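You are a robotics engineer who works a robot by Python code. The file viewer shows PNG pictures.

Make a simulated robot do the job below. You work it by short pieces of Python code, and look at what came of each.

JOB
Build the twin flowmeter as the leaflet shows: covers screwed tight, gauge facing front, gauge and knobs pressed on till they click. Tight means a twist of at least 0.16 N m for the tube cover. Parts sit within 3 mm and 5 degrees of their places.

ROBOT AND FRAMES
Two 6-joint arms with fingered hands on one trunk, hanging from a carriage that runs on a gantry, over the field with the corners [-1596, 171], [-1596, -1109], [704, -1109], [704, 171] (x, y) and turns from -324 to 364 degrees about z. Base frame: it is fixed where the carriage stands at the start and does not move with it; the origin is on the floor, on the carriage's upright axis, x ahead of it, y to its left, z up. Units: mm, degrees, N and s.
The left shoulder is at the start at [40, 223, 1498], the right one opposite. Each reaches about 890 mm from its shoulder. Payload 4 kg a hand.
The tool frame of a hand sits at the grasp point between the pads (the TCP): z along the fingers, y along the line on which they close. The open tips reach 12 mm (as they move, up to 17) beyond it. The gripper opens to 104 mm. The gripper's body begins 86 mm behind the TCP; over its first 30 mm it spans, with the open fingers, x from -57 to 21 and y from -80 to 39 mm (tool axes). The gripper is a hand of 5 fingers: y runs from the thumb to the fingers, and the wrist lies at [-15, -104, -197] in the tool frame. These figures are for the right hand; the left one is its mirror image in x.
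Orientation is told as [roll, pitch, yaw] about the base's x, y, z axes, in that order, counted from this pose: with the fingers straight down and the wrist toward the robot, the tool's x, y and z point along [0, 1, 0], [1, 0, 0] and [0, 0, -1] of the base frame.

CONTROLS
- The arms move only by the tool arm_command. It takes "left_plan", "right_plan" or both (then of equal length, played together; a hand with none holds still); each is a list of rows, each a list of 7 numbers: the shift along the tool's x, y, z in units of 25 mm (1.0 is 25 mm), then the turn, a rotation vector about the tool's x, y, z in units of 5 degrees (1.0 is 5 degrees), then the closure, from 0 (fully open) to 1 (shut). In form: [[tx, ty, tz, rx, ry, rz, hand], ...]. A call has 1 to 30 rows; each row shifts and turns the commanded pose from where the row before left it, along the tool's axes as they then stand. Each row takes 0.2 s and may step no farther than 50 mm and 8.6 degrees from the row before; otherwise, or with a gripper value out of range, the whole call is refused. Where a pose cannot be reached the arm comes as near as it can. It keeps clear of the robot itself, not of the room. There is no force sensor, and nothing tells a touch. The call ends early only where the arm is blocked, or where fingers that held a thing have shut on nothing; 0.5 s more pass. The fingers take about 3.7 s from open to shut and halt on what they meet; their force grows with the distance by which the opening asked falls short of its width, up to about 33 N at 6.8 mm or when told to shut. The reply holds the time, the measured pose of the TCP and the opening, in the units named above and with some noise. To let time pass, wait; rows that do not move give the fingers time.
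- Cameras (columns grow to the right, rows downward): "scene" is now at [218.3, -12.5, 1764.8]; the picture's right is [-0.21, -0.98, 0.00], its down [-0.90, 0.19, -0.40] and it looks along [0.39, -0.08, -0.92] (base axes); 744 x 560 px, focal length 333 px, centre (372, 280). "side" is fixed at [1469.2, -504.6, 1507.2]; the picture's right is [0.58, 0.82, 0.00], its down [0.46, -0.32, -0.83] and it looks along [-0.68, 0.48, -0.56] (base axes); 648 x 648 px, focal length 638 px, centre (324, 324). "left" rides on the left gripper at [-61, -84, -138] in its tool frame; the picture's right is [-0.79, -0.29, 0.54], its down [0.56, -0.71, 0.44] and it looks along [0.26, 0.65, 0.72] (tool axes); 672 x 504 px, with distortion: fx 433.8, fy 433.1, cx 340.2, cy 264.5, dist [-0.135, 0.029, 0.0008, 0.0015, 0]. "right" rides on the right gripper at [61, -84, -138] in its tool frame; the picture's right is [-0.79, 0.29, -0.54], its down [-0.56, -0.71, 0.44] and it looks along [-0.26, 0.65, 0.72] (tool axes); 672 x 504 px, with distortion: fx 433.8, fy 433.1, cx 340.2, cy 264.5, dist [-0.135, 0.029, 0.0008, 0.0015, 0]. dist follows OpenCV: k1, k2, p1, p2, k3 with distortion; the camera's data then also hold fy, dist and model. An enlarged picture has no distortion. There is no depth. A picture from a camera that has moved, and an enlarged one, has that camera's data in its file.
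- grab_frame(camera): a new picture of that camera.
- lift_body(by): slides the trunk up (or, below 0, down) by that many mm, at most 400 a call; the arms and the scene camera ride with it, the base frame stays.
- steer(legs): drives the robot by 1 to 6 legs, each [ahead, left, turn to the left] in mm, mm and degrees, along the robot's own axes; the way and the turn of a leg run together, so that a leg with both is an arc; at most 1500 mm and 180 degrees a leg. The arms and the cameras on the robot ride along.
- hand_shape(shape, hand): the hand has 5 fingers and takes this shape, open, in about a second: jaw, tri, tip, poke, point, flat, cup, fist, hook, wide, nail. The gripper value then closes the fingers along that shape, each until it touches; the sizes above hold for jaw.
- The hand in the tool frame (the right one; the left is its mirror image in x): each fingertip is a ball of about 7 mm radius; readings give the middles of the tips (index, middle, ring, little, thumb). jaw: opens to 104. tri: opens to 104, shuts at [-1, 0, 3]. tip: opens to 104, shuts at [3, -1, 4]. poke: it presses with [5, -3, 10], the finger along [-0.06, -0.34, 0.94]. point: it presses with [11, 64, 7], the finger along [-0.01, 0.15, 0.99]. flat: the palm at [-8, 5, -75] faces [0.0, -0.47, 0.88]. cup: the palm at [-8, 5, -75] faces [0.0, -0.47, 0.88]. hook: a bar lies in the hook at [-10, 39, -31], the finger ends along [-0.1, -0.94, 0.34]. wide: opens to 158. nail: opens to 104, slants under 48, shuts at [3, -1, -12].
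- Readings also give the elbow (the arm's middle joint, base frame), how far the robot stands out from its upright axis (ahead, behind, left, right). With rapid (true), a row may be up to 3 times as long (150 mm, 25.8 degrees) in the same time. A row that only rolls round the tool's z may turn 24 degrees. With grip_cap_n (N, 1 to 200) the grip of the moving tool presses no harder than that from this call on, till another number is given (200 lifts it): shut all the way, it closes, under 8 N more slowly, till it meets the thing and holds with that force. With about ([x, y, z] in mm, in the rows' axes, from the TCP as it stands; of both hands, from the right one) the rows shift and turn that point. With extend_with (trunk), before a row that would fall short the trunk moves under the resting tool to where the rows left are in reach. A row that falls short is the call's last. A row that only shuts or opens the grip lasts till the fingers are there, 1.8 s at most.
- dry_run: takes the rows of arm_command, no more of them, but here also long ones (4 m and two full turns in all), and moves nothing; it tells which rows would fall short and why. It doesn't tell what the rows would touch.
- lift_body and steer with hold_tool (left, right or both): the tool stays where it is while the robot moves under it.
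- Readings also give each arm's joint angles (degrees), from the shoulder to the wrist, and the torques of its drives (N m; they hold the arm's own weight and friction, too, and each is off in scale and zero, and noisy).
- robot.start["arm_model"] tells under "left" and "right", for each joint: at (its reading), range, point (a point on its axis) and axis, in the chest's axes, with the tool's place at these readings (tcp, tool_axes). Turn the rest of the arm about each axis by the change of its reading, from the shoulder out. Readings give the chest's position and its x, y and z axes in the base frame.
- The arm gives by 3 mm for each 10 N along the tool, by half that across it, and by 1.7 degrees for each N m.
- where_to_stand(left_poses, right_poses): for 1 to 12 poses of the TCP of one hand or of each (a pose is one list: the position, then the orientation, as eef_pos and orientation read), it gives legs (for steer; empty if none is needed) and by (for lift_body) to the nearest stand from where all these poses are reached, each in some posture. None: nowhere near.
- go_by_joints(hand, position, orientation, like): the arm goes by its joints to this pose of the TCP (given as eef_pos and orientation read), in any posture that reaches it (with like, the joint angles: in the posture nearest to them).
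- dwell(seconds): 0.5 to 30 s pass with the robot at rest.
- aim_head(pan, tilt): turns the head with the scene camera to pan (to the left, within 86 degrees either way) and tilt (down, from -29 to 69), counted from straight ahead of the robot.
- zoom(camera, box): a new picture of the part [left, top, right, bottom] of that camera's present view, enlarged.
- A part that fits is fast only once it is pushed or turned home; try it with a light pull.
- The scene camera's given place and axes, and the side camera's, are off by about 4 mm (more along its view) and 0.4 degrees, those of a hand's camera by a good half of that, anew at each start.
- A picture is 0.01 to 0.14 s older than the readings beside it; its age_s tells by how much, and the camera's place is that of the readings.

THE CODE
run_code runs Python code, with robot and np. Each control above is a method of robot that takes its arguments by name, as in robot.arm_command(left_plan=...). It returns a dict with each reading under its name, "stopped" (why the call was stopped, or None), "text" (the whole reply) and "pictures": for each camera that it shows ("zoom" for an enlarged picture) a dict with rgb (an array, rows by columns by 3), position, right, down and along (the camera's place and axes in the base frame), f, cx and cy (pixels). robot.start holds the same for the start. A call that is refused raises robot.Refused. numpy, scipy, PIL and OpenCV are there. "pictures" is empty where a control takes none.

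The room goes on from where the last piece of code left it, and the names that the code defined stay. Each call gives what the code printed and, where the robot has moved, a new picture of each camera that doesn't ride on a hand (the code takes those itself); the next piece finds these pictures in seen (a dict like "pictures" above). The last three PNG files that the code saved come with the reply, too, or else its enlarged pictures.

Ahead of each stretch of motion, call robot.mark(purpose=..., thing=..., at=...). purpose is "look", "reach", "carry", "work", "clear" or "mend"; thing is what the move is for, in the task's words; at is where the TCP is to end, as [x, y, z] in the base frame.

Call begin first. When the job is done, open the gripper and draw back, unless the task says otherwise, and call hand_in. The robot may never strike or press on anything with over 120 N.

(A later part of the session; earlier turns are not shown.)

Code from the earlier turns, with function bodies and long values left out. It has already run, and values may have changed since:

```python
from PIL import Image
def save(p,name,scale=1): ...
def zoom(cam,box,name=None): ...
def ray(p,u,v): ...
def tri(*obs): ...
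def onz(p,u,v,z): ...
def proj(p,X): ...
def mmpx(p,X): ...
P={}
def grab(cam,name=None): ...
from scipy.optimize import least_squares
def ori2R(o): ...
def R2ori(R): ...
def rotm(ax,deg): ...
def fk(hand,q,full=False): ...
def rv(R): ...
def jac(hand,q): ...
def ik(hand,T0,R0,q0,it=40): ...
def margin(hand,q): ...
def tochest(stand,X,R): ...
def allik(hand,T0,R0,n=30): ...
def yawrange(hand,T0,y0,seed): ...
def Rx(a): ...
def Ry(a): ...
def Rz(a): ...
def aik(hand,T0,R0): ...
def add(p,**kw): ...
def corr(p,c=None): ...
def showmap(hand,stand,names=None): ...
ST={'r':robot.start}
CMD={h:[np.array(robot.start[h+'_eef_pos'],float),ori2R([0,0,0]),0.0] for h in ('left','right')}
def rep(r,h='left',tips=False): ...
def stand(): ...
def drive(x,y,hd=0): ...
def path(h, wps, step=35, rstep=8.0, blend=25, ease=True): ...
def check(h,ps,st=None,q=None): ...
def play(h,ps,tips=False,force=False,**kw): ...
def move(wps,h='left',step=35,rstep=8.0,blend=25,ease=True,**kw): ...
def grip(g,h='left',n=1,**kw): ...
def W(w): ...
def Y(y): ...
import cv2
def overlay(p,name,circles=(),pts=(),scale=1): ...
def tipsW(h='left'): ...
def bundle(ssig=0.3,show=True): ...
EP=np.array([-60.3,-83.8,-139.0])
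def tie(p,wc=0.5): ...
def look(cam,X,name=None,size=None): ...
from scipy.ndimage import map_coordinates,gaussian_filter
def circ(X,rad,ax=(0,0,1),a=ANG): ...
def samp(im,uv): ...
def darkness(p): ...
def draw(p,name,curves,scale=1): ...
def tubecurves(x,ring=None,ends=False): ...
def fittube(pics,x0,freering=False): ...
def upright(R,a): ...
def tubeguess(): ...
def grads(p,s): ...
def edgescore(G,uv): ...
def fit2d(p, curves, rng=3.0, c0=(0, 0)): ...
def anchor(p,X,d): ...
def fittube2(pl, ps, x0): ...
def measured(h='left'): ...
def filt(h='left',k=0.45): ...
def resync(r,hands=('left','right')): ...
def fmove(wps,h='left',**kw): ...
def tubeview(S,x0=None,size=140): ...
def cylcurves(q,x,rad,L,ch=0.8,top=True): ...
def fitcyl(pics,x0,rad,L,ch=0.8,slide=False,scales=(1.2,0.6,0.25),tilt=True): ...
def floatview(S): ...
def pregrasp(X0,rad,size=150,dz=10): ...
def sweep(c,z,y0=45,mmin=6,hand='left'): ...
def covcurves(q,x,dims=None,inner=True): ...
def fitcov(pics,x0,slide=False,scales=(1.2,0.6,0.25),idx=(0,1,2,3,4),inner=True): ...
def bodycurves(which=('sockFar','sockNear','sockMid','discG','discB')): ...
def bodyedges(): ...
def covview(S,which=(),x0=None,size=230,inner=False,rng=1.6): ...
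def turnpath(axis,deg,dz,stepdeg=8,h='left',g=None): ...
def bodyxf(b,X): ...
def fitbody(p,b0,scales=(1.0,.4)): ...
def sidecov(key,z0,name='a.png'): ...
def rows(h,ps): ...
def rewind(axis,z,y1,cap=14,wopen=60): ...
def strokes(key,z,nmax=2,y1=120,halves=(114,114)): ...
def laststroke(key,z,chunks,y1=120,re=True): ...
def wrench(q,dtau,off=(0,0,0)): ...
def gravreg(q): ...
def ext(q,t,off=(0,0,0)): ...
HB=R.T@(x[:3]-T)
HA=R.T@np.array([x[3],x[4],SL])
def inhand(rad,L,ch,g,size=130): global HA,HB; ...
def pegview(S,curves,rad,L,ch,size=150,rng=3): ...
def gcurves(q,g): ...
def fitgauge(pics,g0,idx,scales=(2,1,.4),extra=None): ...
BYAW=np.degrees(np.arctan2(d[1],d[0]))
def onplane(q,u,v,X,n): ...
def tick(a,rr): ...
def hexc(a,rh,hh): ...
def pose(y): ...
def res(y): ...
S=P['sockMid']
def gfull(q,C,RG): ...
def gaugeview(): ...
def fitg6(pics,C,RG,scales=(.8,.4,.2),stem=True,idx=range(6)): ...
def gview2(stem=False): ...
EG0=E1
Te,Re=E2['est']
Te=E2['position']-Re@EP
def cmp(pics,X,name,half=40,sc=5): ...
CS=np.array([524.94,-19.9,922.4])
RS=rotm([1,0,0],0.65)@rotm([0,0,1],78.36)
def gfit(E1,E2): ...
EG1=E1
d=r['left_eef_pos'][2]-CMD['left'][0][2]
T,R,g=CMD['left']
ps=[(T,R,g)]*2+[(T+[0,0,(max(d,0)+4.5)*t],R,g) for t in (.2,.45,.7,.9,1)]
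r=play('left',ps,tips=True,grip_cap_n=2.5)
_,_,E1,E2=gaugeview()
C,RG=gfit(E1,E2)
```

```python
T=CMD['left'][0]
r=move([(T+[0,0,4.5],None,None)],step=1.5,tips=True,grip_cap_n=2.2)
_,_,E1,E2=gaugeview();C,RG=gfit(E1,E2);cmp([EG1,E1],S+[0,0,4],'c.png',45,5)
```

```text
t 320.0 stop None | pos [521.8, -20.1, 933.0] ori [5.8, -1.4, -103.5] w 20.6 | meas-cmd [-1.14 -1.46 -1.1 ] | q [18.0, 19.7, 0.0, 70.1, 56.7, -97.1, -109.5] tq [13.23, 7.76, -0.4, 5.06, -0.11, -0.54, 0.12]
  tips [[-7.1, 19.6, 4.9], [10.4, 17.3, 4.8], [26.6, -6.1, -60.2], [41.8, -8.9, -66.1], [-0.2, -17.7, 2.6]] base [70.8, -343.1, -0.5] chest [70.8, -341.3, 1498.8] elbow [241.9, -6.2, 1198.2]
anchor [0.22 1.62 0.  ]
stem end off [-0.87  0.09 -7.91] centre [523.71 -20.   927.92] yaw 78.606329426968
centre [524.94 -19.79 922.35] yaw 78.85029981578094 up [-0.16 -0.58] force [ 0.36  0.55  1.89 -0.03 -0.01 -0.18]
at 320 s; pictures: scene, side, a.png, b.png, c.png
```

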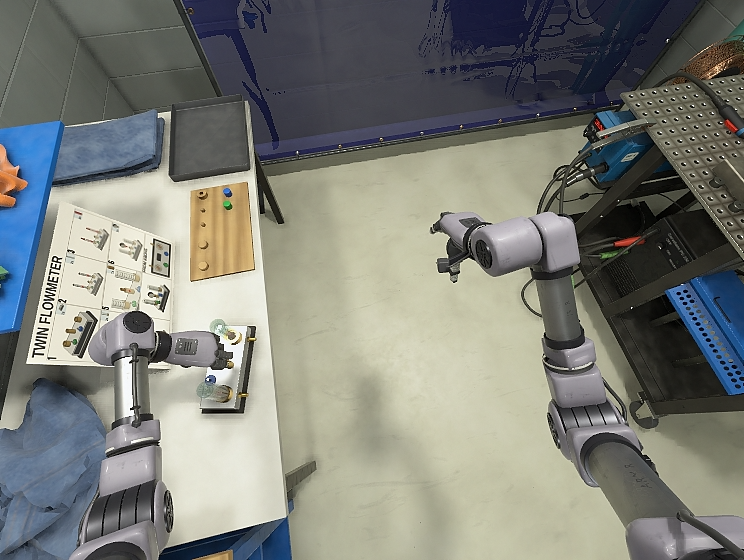

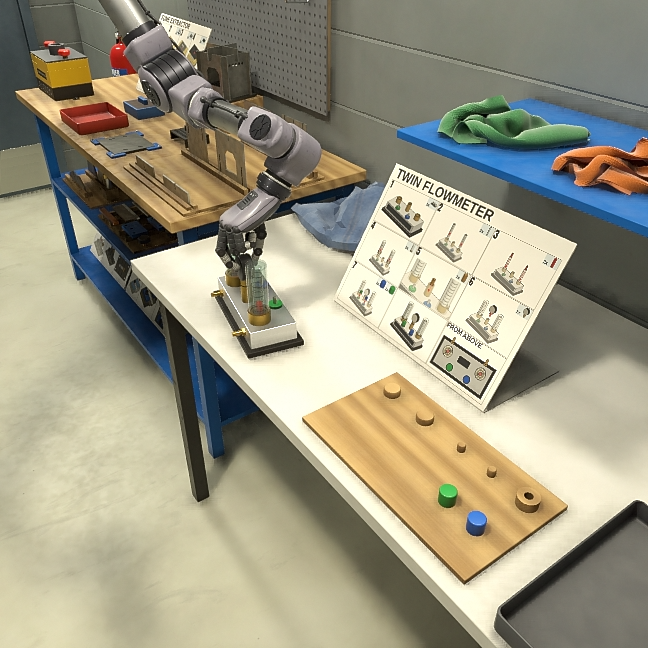

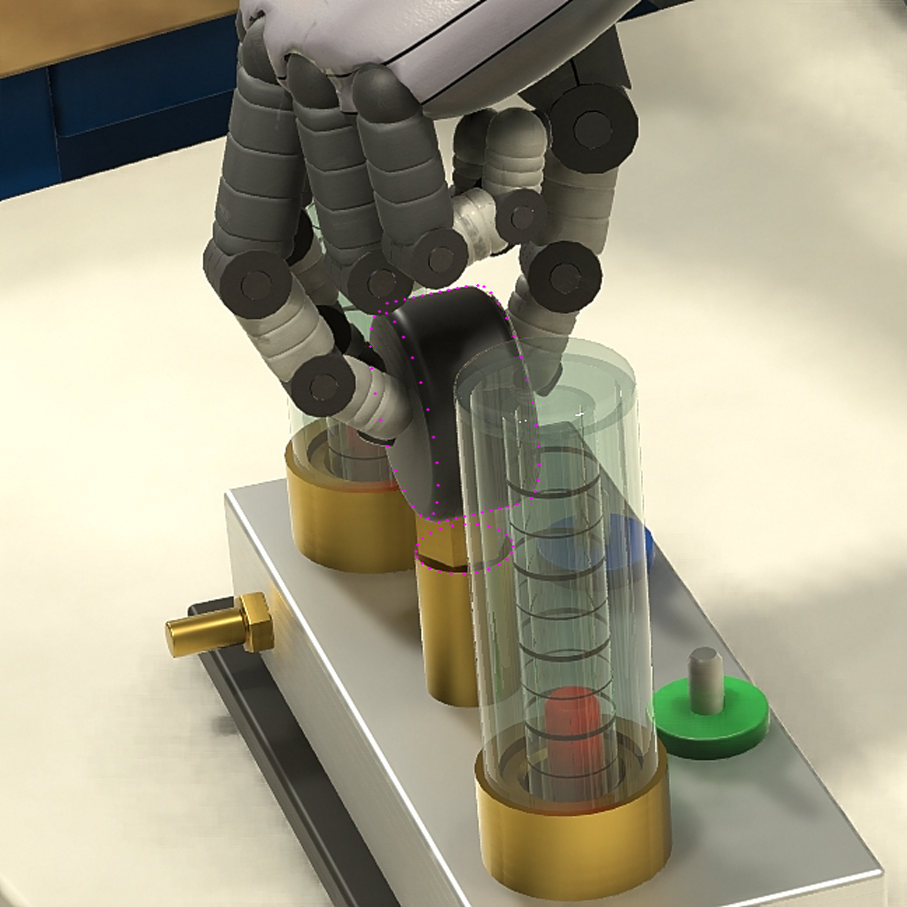

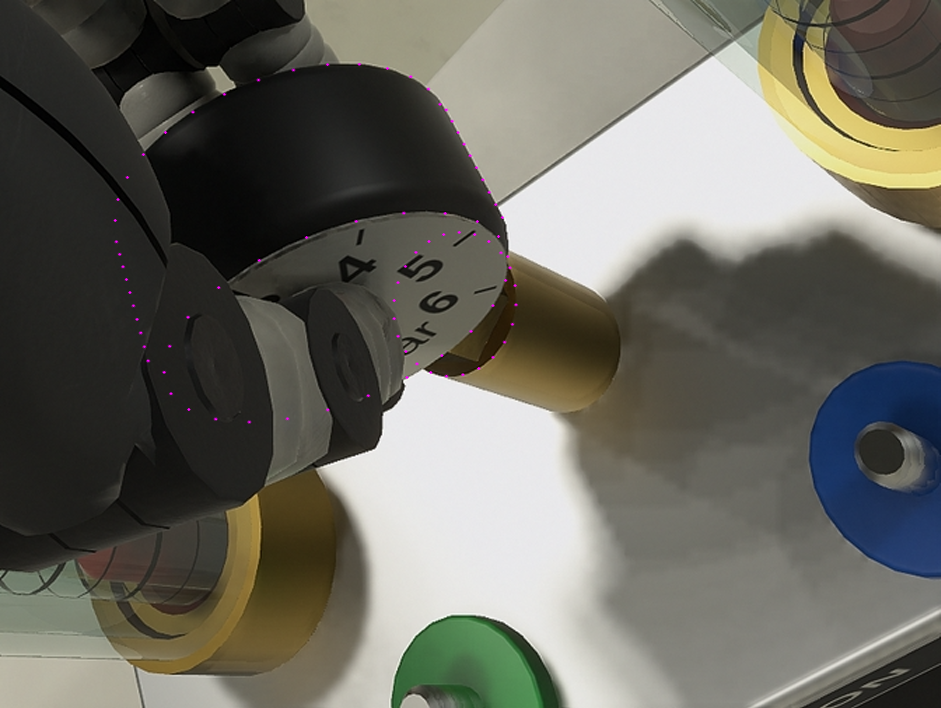

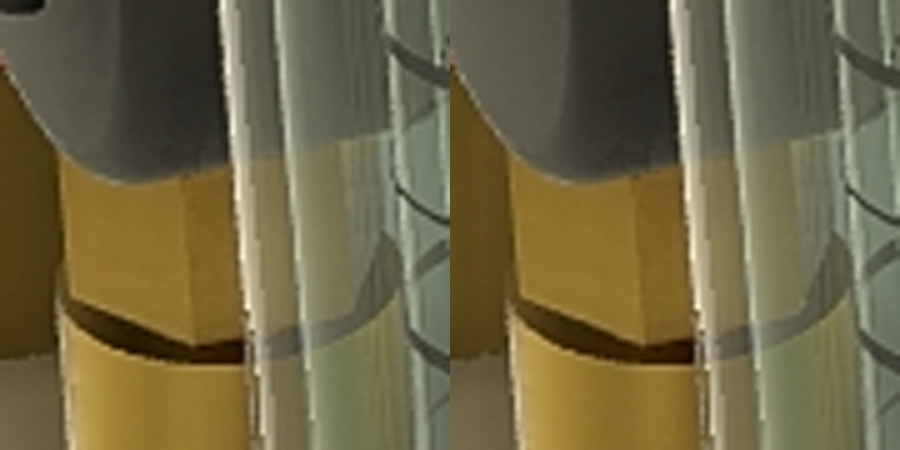

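```python
robot.mark(purpose='clear',thing='gauge',at=[540,0,1010])
r=grip(W(44));filt(k=.7)
TK=rotm([0,1,0],-15)
T,R,_=CMD['left']
r=fmove([(T+[0,0,55],R,None),([540,0,1010],Y(0)@TK,None)],step=20,blend=8)
_p=look('side',S+[0,0,25]);cmp([EG1,_p],S+[0,0,4],'c.png',45,5)
robot.mark(purpose='reach',thing='green knob',at=[1083,-24,823])
r=drive(stand()[0]+555,-365)
R=Y(40)@TK;T=P['knobG']+[0.9,0.9,-10]-R@[1.0,-0.5,3.3]
r=fmove([(T+[0,0,45],R,None),(T,R,None)],step=20,tips=True,grip_cap_n=24)
it=pregrasp(P['knobG'],11,size=190,dz=8);print('centre at tips',it+R.T@[0,0,-10])
```

```text
t 321.5 stop None | pos [521.6, -19.7, 933.3] ori [5.8, -1.4, -103.5] w 44.4 | meas-cmd [-1.34 -1.06 -0.8 ] | q [18.0, 19.8, 0.0, 70.2, 56.7, -97.1, -109.5] tq [13.21, 6.11, -0.61, 4.89, -0.04, -0.25, 0.04]
  tips [[-8.4, 30.2, 3.4], [10.5, 29.1, 4.1], [26.5, -6.8, -56.5], [42.3, -9.1, -62.4], [0.0, -30.0, 2.9]] base [70.8, -343.1, -0.5] chest [70.8, -341.2, 1498.8] elbow [245.1, -0.2, 1200.0]
t 325.3 stop None | pos [541.3, 1.3, 1011.3] ori [-15.0, -0.1, 0.0] w 44.5 | meas-cmd [1.3 1.3 1.3] | q [-4.7, 25.5, 0.0, 105.0, 34.6, -60.1, 10.2] tq [7.67, 7.26, -0.35, 5.76, -0.8, 0.62, 0.07]
t 328.7 stop None | pos [1100.1, -22.9, 1009.8] ori [-15.1, -0.2, -0.2] w 44.5 | meas-cmd [-0.01  0.52 -0.11] | q [-4.7, 25.4, 0.0, 104.9, 34.6, -60.1, 9.9] tq [7.76, 7.8, -0.63, 5.89, -0.81, 0.7, 0.04]
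  tips [[-8.4, 30.2, 3.4], [10.5, 29.1, 4.1], [26.5, -6.8, -56.5], [42.3, -9.1, -62.4], [0.0, -30.0, 2.9]] base [630.0, -364.4, -0.5] chest [630.8, -364.8, 1498.9] elbow [675.2, 7.0, 1185.2]
t 331.7 stop None | pos [1084.2, -22.5, 824.6] ori [-14.8, -0.1, 40.0] w 44.2 | meas-cmd [0.87 1.45 0.79] | q [-2.2, 5.4, 0.0, 64.7, -21.0, -27.2, 63.2] tq [5.45, 3.15, -0.34, 4.01, -0.79, 0.15, 0.03]
  tips [[-8.4, 30.2, 3.4], [10.5, 29.1, 4.1], [26.5, -6.8, -56.5], [42.3, -9.1, -62.4], [0.0, -30.0, 2.9]] base [630.4, -364.4, -0.5] chest [631.2, -364.7, 1498.9] elbow [689.7, -108.1, 1153.8]
[1082.66  -23.47  830.36] in tool [-1.14 -1.39 -5.83]
centre at tips [ 1.45 -1.39  3.83]
at 332 s; pictures: scene, side, c.png, a.png, b.png
```

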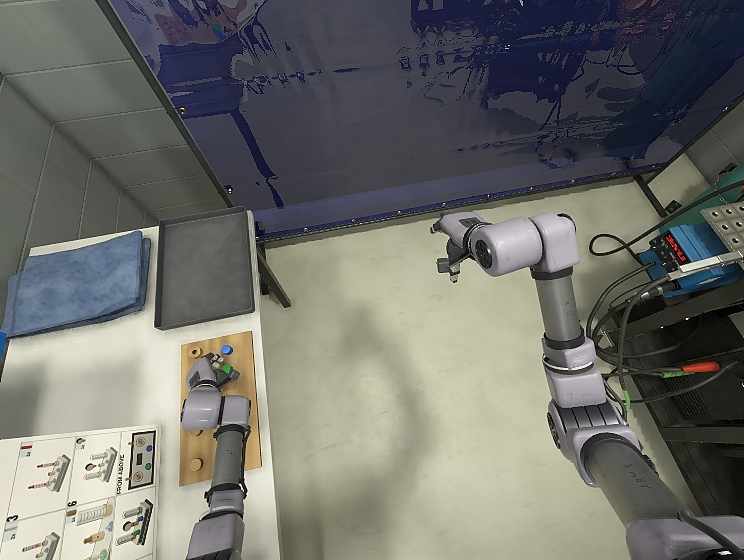

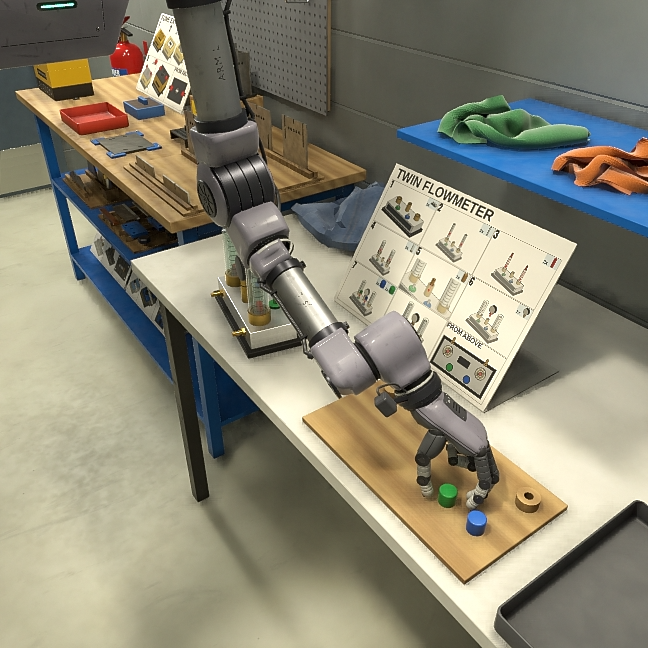

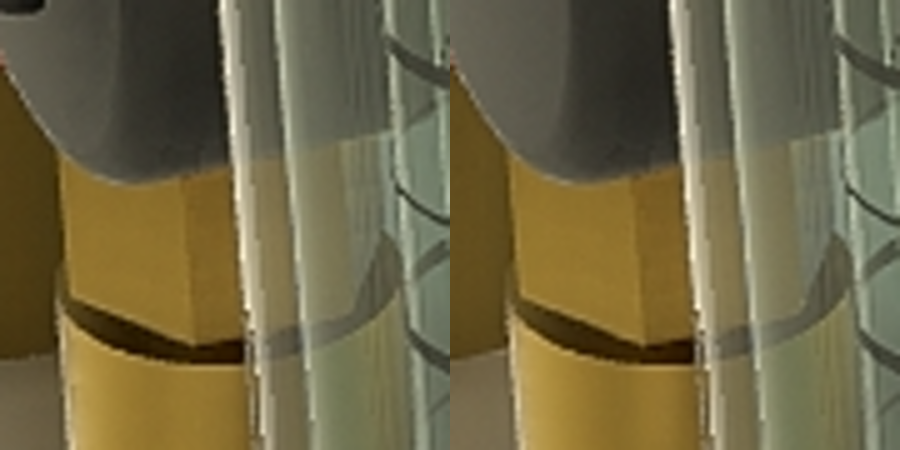

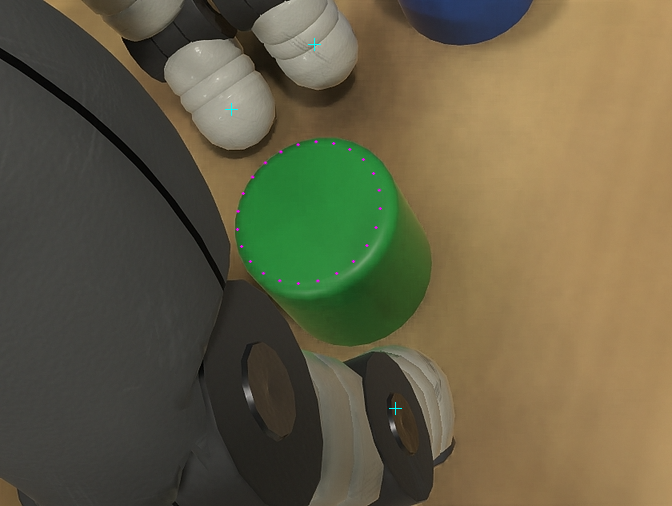

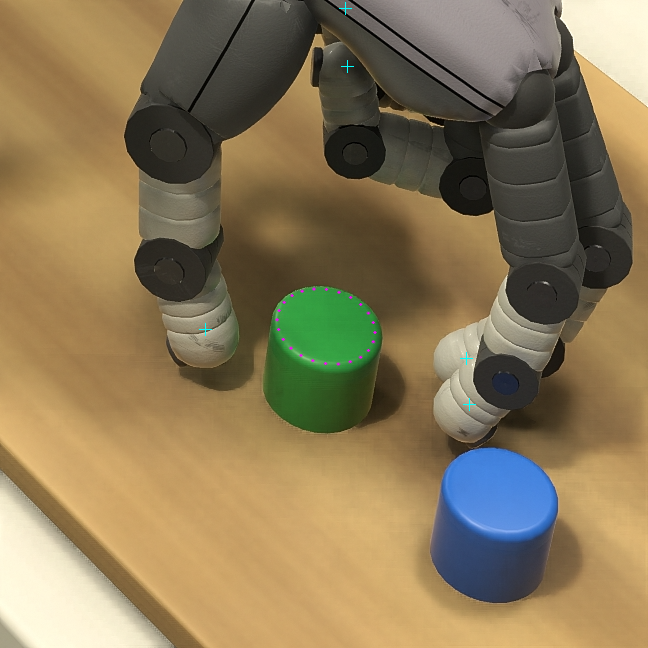

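```python
B1=look('left',P['knobG']-[0,0,8],size=190);B2=look('side',P['knobG'])
for L_ in (21,22,23):
    print(L_,fitcyl([B1,B2],np.r_[1083,-23.8,830.4-L_,0,0],12,L_,ch=1.2,slide=True,tilt=False))
T,R,g_=CMD['left'];T=T+R@[0,-0.8,0]
r=play('left',[(T,R,W(38)),(T,R,1.0)],tips=True,grip_cap_n=24)
assert 10<r['left_gripper_width']<27
KL=22.0
C2,C3,x=inhand(12,KL,1.2,R.T@[0,0,-12]+[1,-1,3.8],size=190);save(C3,'c.png')
robot.mark(purpose='carry',thing='green knob',at=[574,14,871])
r=fmove([(T+[0,0,30],None,None),([1100,5,1012],Y(BYAW)@TK,None)],step=20,tips=True)
C2,C3,x=inhand(12,KL,1.2,HB,size=190)
```

```text
21 (array([1082.27,  -24.88,  807.02,    0.  ,    0.  ,   -0.27]), np.float64(27.655118323184603))
22 (array([1082.3 ,  -24.88,  807.06,    0.  ,    0.  ,   -0.3 ]), np.float64(27.71425756073766))
23 (array([1082.28,  -24.9 ,  806.95,    0.  ,    0.  ,   -0.29]), np.float64(27.499247852972427))
t 333.0 stop None | pos [1083.2, -22.0, 824.7] ori [-14.8, -0.1, 40.1] w 23.3 | meas-cmd [0.03 1.76 0.43] | q [-2.2, 5.4, 0.0, 64.5, -21.1, -27.1, 63.4] tq [5.93, 2.42, -0.43, 4.66, -0.75, 0.38, 0.03]
  tips [[-6.0, 19.2, 2.9], [10.3, 17.9, 2.9], [26.8, -5.9, -64.3], [42.6, -8.7, -68.0], [0.6, -13.4, 1.0]] base [630.4, -364.4, -0.5] chest [631.1, -364.6, 1498.9] elbow [689.7, -108.1, 1153.8]
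[1079.2   -26.41  810.11    4.75    1.4     6.08] 23.611591148606408
bottom in tool [ 2.96 -5.93 14.3 ] [ -7.54   4.58 -20.75]
t 335.7 stop None | pos [1100.2, 5.8, 1013.0] ori [-14.6, -0.1, -12.4] w 23.1 | meas-cmd [0.2 0.8 1. ] | q [-2.2, 33.4, 0.0, 100.0, 51.5, -60.8, -5.2] tq [8.83, 10.26, -0.3, 4.78, -0.49, 0.69, 0.06]
  tips [[-6.0, 19.2, 2.9], [10.3, 17.9, 2.9], [27.5, -5.1, -65.7], [43.4, -7.5, -70.2], [-1.5, -12.6, 1.1]] base [630.4, -364.4, -0.5] chest [631.1, -364.8, 1498.9] elbow [694.4, 51.2, 1208.9]
[1102.43    5.72  994.98   -6.17   -2.34    1.49] 29.376202447190288
bottom in tool [ 5.17  2.11 16.88] [ -9.09  -5.51 -20.36]
at 336 s; pictures: scene, side, c.png, a.png, b.png
```

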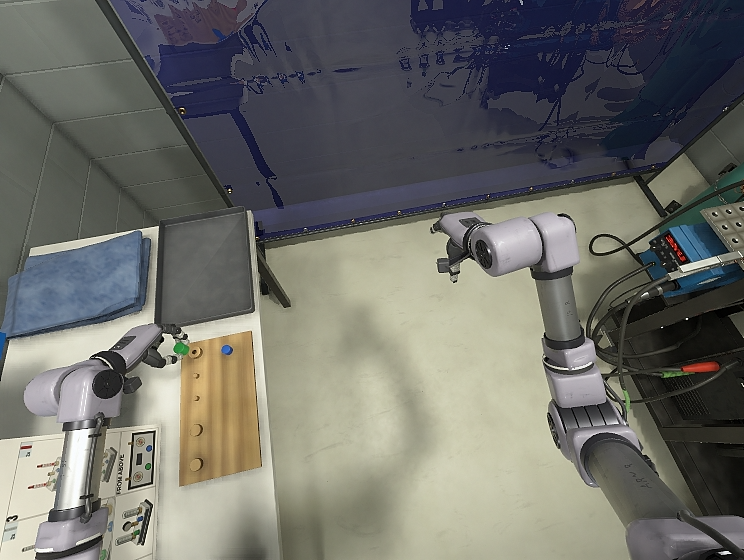

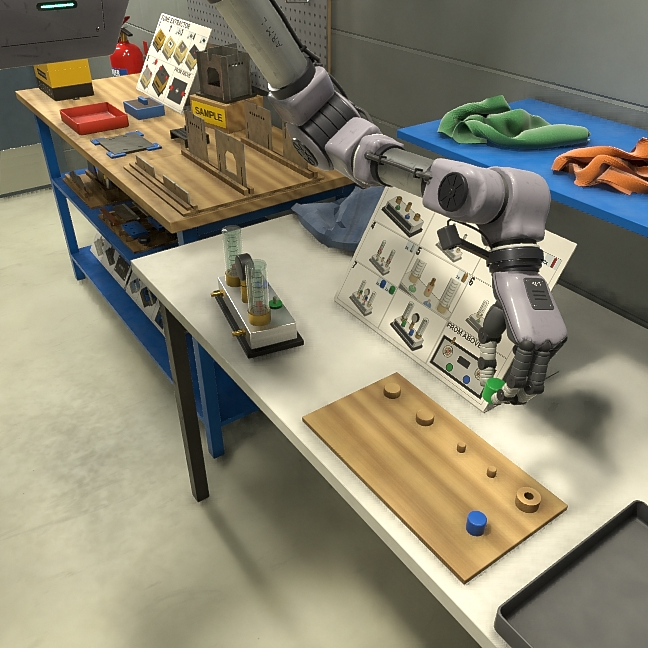

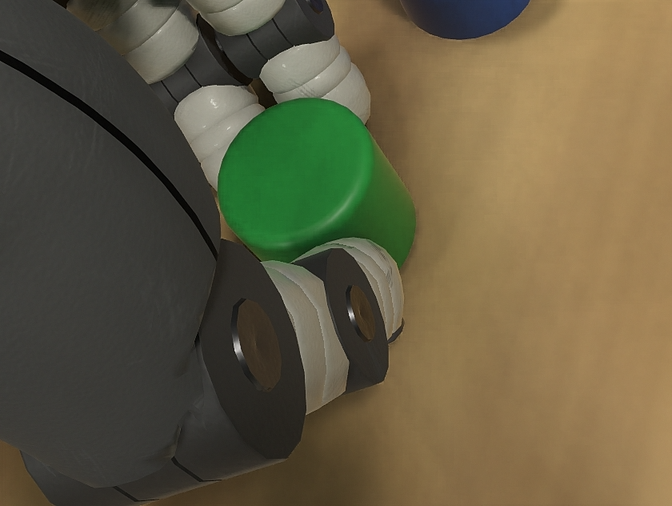

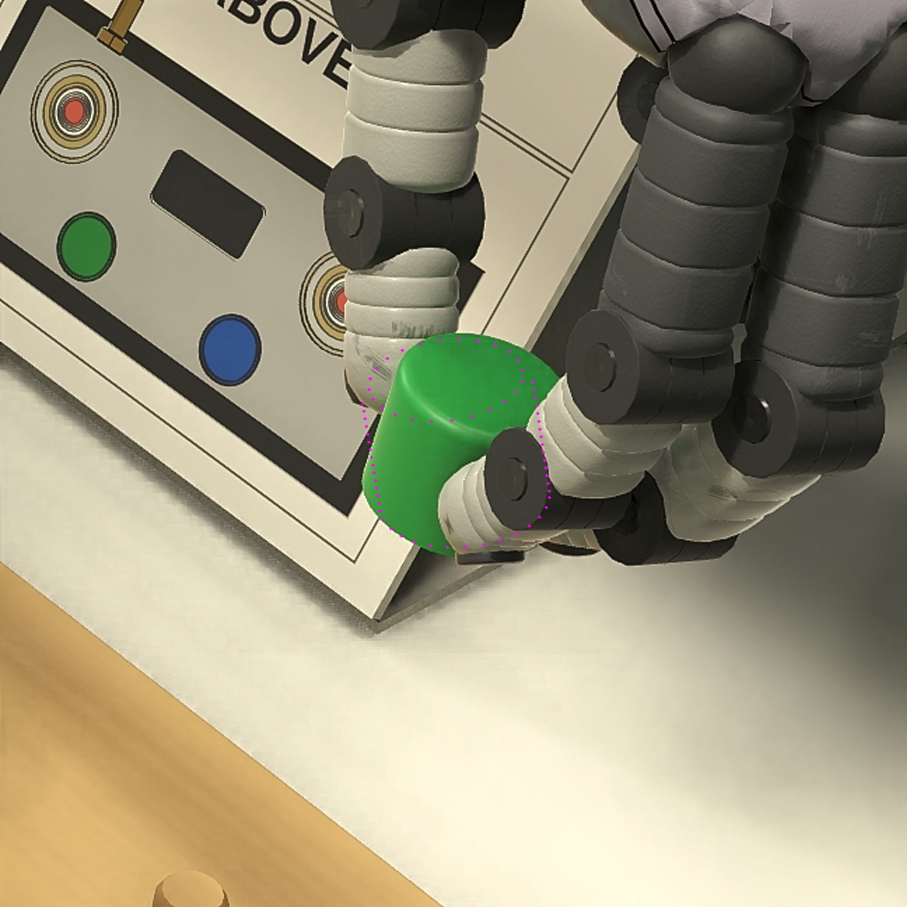

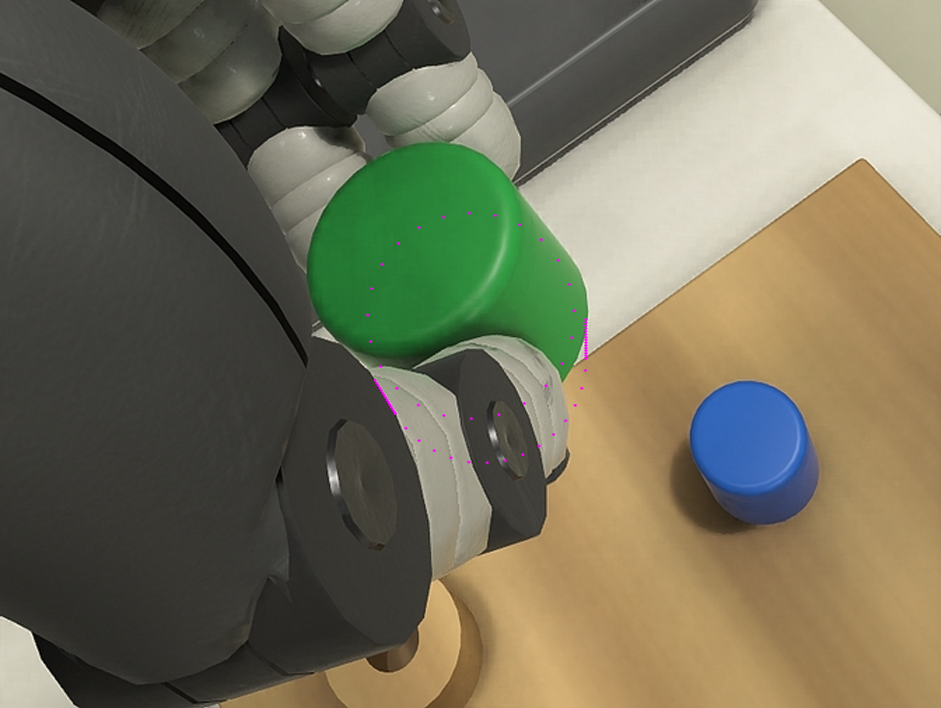

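```python
from scipy.spatial import ConvexHull
def colmask(p,col):
    im=gaussian_filter(p['rgb'].astype(np.float32),(.6,.6,0));Rr,Gg,Bb=im[...,0],im[...,1],im[...,2]
    return ((Gg-np.maximum(Rr,Bb))/(Gg+15)>0.15) if col=='g' else ((Bb-Rr)/(Bb+15)>0.24)&(Bb>Gg)
def outline(p,col,X):
    m=colmask(p,col).astype(np.uint8);n,lab,st,cen=cv2.connectedComponentsWithStats(m);uv=proj(corr(p),X)
    c=[i for i in range(1,n) if st[i,4]>150];i=min(c,key=lambda i:np.linalg.norm(cen[i]-uv))
    ct=max(cv2.findContours((lab==i).astype(np.uint8),cv2.RETR_EXTERNAL,cv2.CHAIN_APPROX_NONE)[0],key=len)[:,0]+.5
    E=ConvexHull(ct).equations;d=(ct@E[:,:2].T+E[:,2]).max(1);ct=ct[d>-1.3];return ct[::max(1,len(ct)//150)]
KD=[12.0,23.0,2.0]
def knobpts(x,kd=None):
    rad,L,f=KD if kd is None else kd;ax=np.array([x[3],x[4],23.]);ax/=np.linalg.norm(ax)
    return np.vstack([circ(x[:3]+ax*h,rr,ax) for h,rr in [(0,rad)]+[(L-f+f*np.sin(a),rad-f+f*np.cos(a)) for a in np.radians([0,30,60,90])]])
def fitknob(pics,col,x0,idx=(0,1,2,3,4),slack=(0,1.0,1.0)):
    qs=[corr(p) for p in pics];X=np.array(x0[:3])+[0,0,12];cts=[outline(p,col,X) for p in pics];x=np.r_[x0[:5],KD];idx=list(idx);n=len(idx)
    def res(y,c):
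        z=x.copy();z[idx]=y[:n];Pn=knobpts(z,z[5:]);r=[]
        for k,(q,ct) in enumerate(zip(qs,cts)):
            m=mmpx(q,X);sh=y[n+2*k:n+2*k+2];E=ConvexHull(proj(q,Pn)+sh*slack[k]/m).equations;d=((ct@E[:,:2].T+E[:,2]).max(1)+.5)*m
            d=np.where(d>0,d,-c*np.tanh(-d/c));r+=list(d/0.25*np.sqrt(25/len(ct)))+list(sh)
        return np.array(r)
    y=np.r_[x[idx],np.zeros(2*len(pics))]
    for c in (3,1,.3): s=least_squares(res,y,args=(c,),diff_step=None,x_scale=1.0);y=s.x
    x[idx]=y[:n];print('knob',x,'cost',round(s.cost,1),'shifts',y[n:]);return x,y[n:].reshape(-1,2)*np.array(slack[:len(pics)])[:,None]
def drawknob(p,name,x,sh=(0,0),extra=()):
    q=corr(p);Pn=knobpts(x,x[5:8])+q['right']*sh[0]+q['down']*sh[1];h=ConvexHull(proj(q,Pn)).vertices;draw(p,name,[np.repeat(Pn[h],3,0)]+list(extra),1.3)
x,sh=fitknob([B1,B2],'g',np.r_[1082.3,-24.9,807.7,0,0],idx=(0,1,2,5,6,7));KD=list(x[5:8])
def knobinhand(col,g):
    global HB,HA
    X=CMD['left'][0];ps=[look('left',X-[0,0,8],size=190),look('side',X),look('scene',X)]
    T,R=ps[0]['est'];x,sh=fitknob(ps,col,np.r_[T+R@g,0,0],slack=(0,.8,2.0))
    HB=R.T@(x[:3]-T);HA=R.T@np.array([x[3],x[4],23]);print('bottom in tool',HB,HA,'tilt',np.degrees(x[3:5]/23))
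    for p,n,s in zip(ps,('a.png','b.png','c.png'),sh): drawknob(p,n,x,s)
knobinhand('g',[4,2,16])
```

```text
knob [1082.02  -25.05  809.23    0.      0.     11.96   21.6    -0.47] cost 4.3 shifts [-0.    0.    0.05  0.66]
knob [1103.28    2.65  998.84    2.13    2.11   11.96   21.6    -0.47] cost 12.9 shifts [-0.    0.   -1.08  0.46  0.76  0.24]
bottom in tool [ 1.46  3.6  13.88] [ -3.42   1.65 -22.88] tilt [5.3  5.26]
at 336 s; pictures: a.png, b.png, c.png
```

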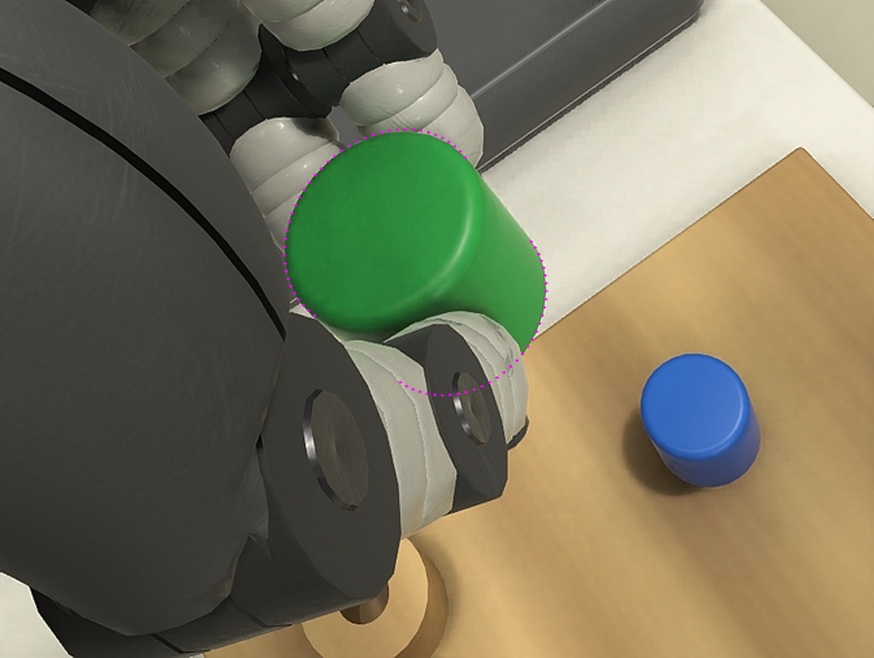

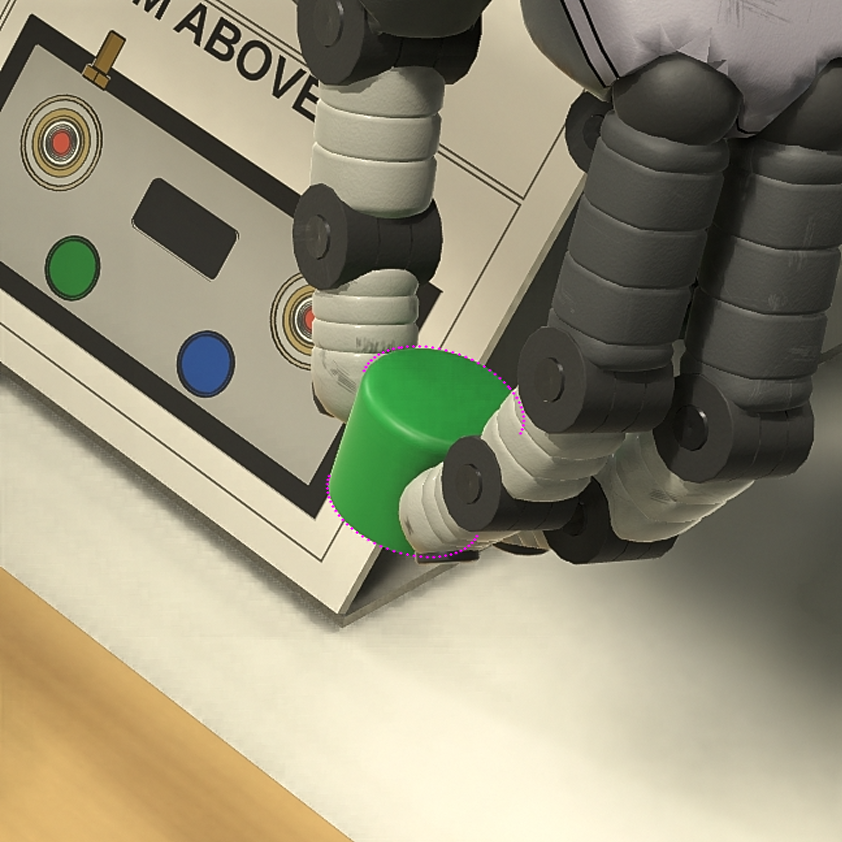

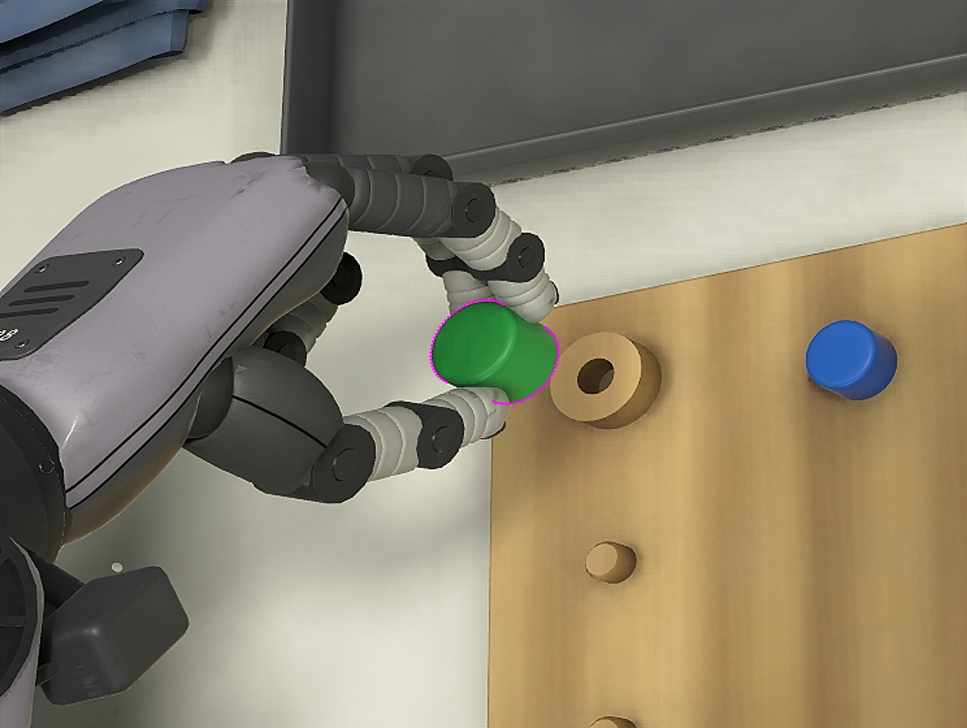

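```python
X=CMD['left'][0];ps=[look('left',X-[0,0,8],size=190),look('side',X),look('scene',X)]
KD=[12.0,23.5,1.8];T,R=ps[0]['est']
x,sh=fitknob(ps,'g',np.r_[T+R@HB,2,2],idx=(0,1,2,3,4,5,6),slack=(0,.8,2.0))
x2,sh=fitknob([B1,B2],'g',np.r_[1082.3,-24.9,807.7,0,0],idx=(0,1,2,5,6))
KD=[(x[5]+x2[5])/2,(x[6]+x2[6])/2,1.8]
r=drive(stand()[0]-528,stand()[1]+12)
knobinhand('g',HB)
```

```text
knob [1103.54    3.22  999.11    2.1     1.47   12.5    22.13    1.8 ] cost 10.8 shifts [-0.   -0.   -1.13  0.38  0.71  0.33]
knob [1082.29  -24.73  809.44    0.      0.     12.41   22.23    1.8 ] cost 6.8 shifts [ 0.   -0.   -0.28  0.37]
t 339.0 stop None | pos [580.1, 14.6, 1012.7] ori [-14.8, 0.1, -13.1] w 23.1 | meas-cmd [0.32 0.84 0.48] | q [-2.2, 33.4, 0.0, 100.0, 51.5, -60.7, -5.1] tq [8.35, 9.49, -0.32, 5.09, -0.5, 0.67, 0.05]
  tips [[-6.0, 19.2, 2.9], [10.9, 16.9, 2.8], [27.3, -4.0, -65.0], [42.8, -7.0, -70.5], [-1.5, -12.6, 1.1]] base [106.5, -351.6, -1.3] chest [105.3, -349.1, 1497.9] elbow [174.3, 62.1, 1208.3]
knob [582.96  11.66 999.28   1.92   1.38  12.46  22.18   1.8 ] cost 11.3 shifts [ 0.    0.   -0.51  0.6   0.65  0.73]
bottom in tool [ 1.67  3.52 13.19] [ -4.18   1.54 -22.69] tilt [4.78 3.43]
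at 339 s; pictures: scene, side, a.png, b.png, c.png
```

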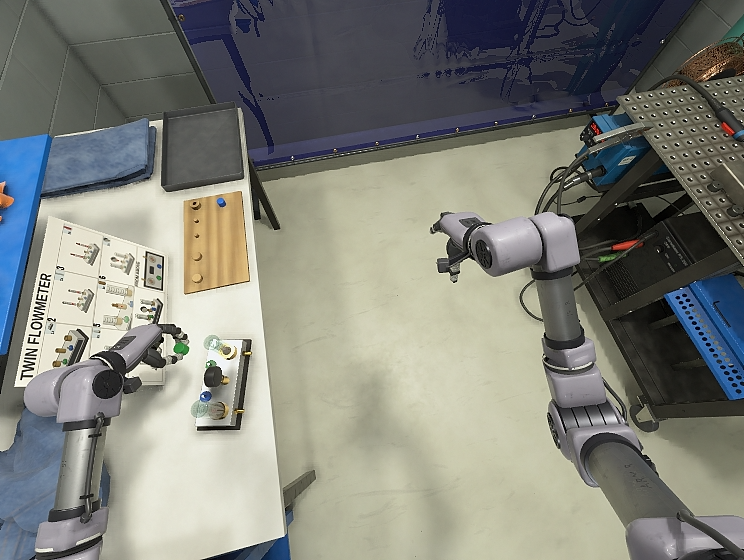

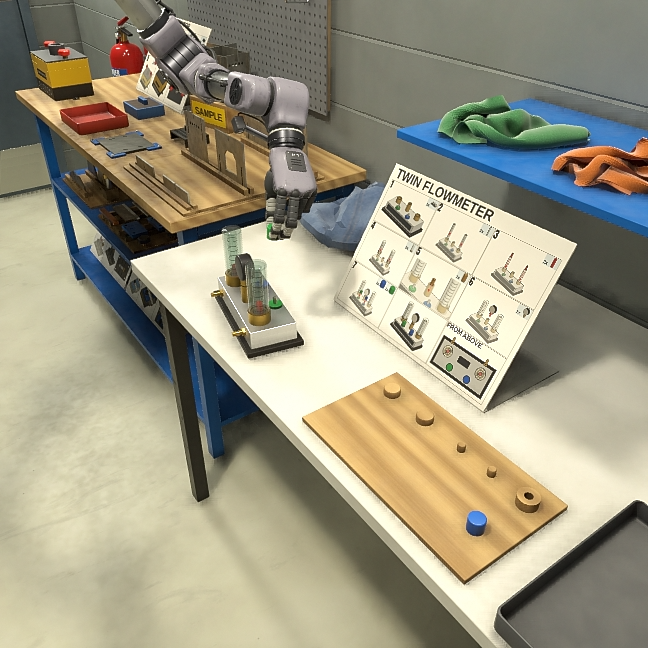

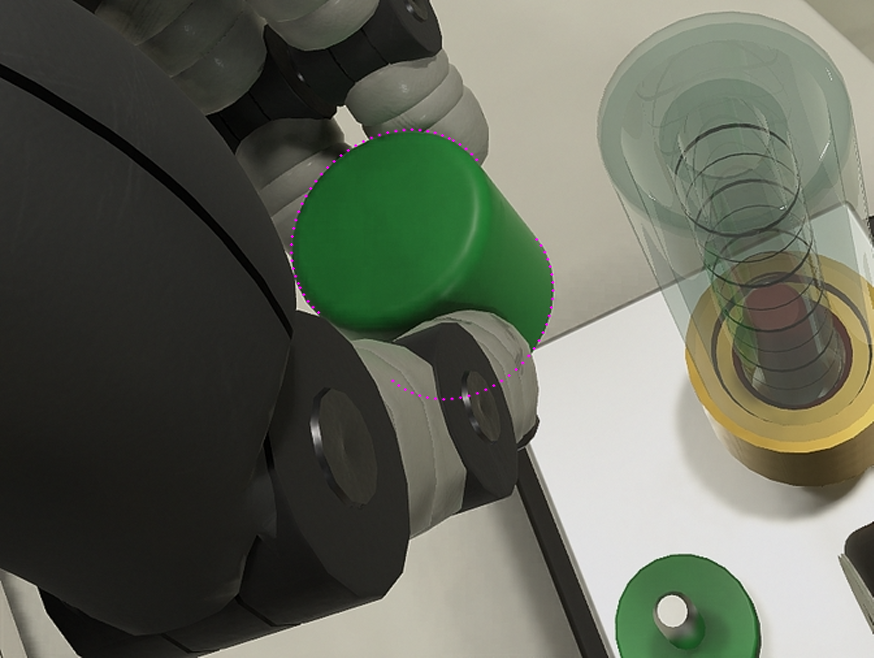

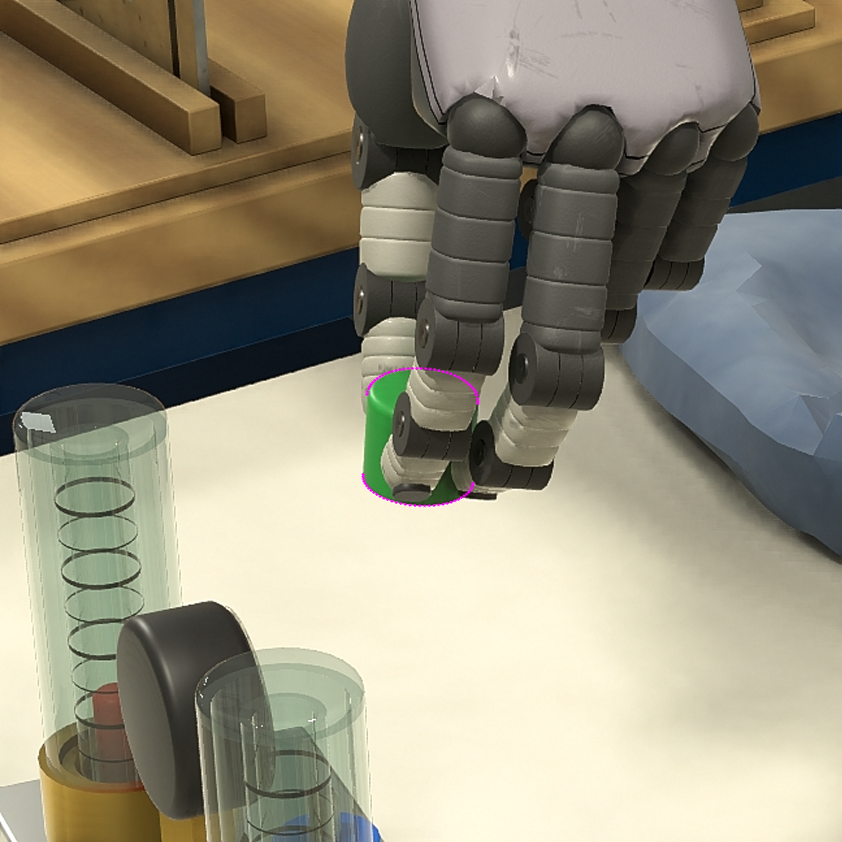

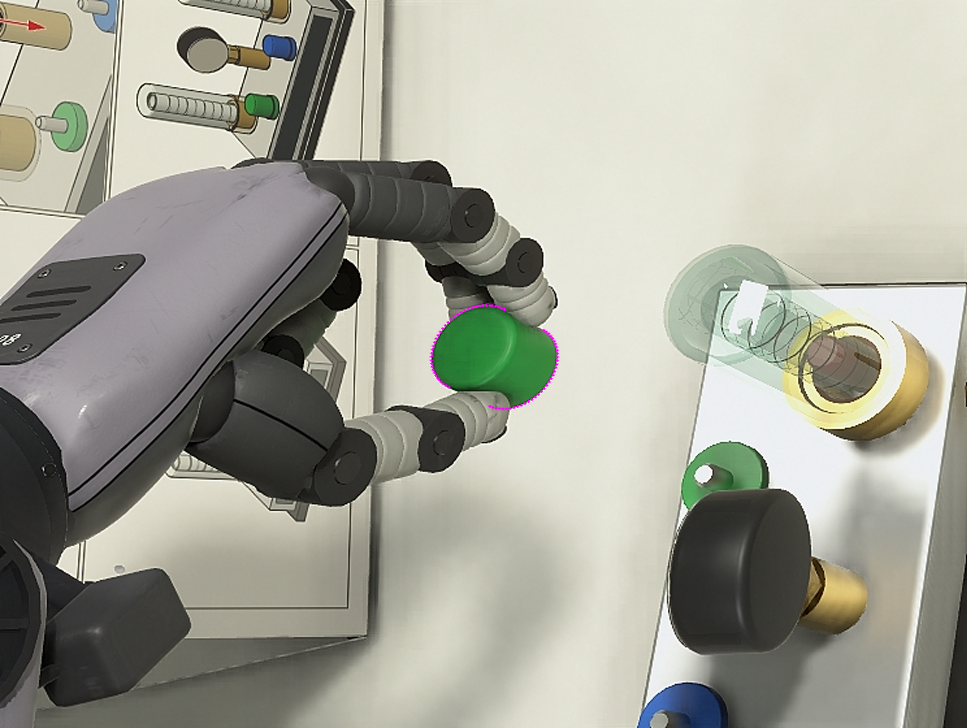

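```python
S=P['stemG'];R=upright(Y(-5)@TK,HA);T=S+[0.5,1.0,7]-R@HB;print(T,R2ori(R))
r=fmove([(T+[1,6,95],R,None),(T+[0,0,20],R,None),(T,R,None)],step=16,blend=10,tips=True)
_colmask=colmask;EXCL=[]
def colmask(p,col):
    m=_colmask(p,col)
    for Xs in EXCL:
        uv=proj(corr(p),Xs);e=np.zeros(m.shape,np.uint8);cv2.fillConvexPoly(e,uv[ConvexHull(uv).vertices].astype(np.int32),1);m=m&(e==0)
    return m
def knobview(col,key,use=(0,1,2),idx=(0,1,2,3,4),x0=None):
    S=P['stem'+key];Dc=P['disc'+key];cov=P['sockFar' if key=='G' else 'sockNear']
    ps=[look('left',S+[0,-12,5],size=250),look('side',S+[0,-10,15]),look('scene',S+[0,-25,0])]
    cs=[circ(Dc,14),circ(np.r_[cov[:2],871.8],21)]+bodyedges()
    for k,rng in ((0,2.2),(2,3.5)):
        p0=ps[k]['position'].copy();ps[k]['position']=p0-[0.4,1.0,0];anchor(ps[k],Dc,fit2d(ps[k],cs+(bodycurves(('discG','discB')) if k else []),rng));print('anchor',ps[k]['position']-p0)
    T,R=ps[0]['est'];T=ps[0]['position']-R@EP;g=np.r_[T+R@HB,(R@HA)[:2]];print('by hand pose',g[:3]-S)
    EXCL[:]=[np.vstack([circ(Dc+[0,0,.5],15),circ(Dc-[0,0,7],15.5)])]
    x,sh=fitknob([ps[k] for k in use],col,g if x0 is None else x0,idx=idx,slack=(.1,.2,.5));EXCL[:]=[];r=ST['r']
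    print('off',x[:3]-S,'tilt',np.degrees(x[3:5]/23),'force',ext(r['left_joint angles'],r['left_joint torques'],(0,0,-10)))
    for p,n in zip(ps,('a.png','b.png','c.png')): drawknob(p,n,x,extra=cs+[circ(S,2.6)])
    return x,ps
x,ps=knobview('g','G')
```

```text
[569.37  15.3  889.16] [-10.46  -3.81  -5.15]
t 341.4 stop None | pos [569.2, 16.3, 888.0] ori [-10.4, -3.7, -5.2] w 23.1 | meas-cmd [-0.17  1.   -1.16] | q [-3.2, 21.3, 0.0, 82.3, 41.1, -41.2, -13.9] tq [7.12, 7.56, -0.54, 5.8, -0.7, 0.63, 0.07]
  tips [[-6.0, 19.2, 2.9], [10.9, 16.9, 2.8], [27.3, -4.0, -65.0], [42.8, -7.0, -70.5], [-1.5, -12.6, 1.1]] base [106.0, -351.6, -1.3] chest [105.0, -349.1, 1497.9] elbow [163.0, -2.2, 1177.9]
anchor [-1.01 -0.68  0.  ]
anchor [0.41 0.09 0.  ]
by hand pose [-0.57  0.83  6.16]
knob [573.21  14.2  874.75  -0.07  -0.08  12.46  22.18   1.8 ] cost 17.4 shifts [-0.17  0.15 -0.19  0.13  0.55 -0.79]
off [0.02 1.05 5.6 ] tilt [-0.16 -0.21] force [-0.57 -2.05  1.4  -0.02 -0.02  0.48]
at 341 s; pictures: scene, side, a.png, b.png, c.png
```

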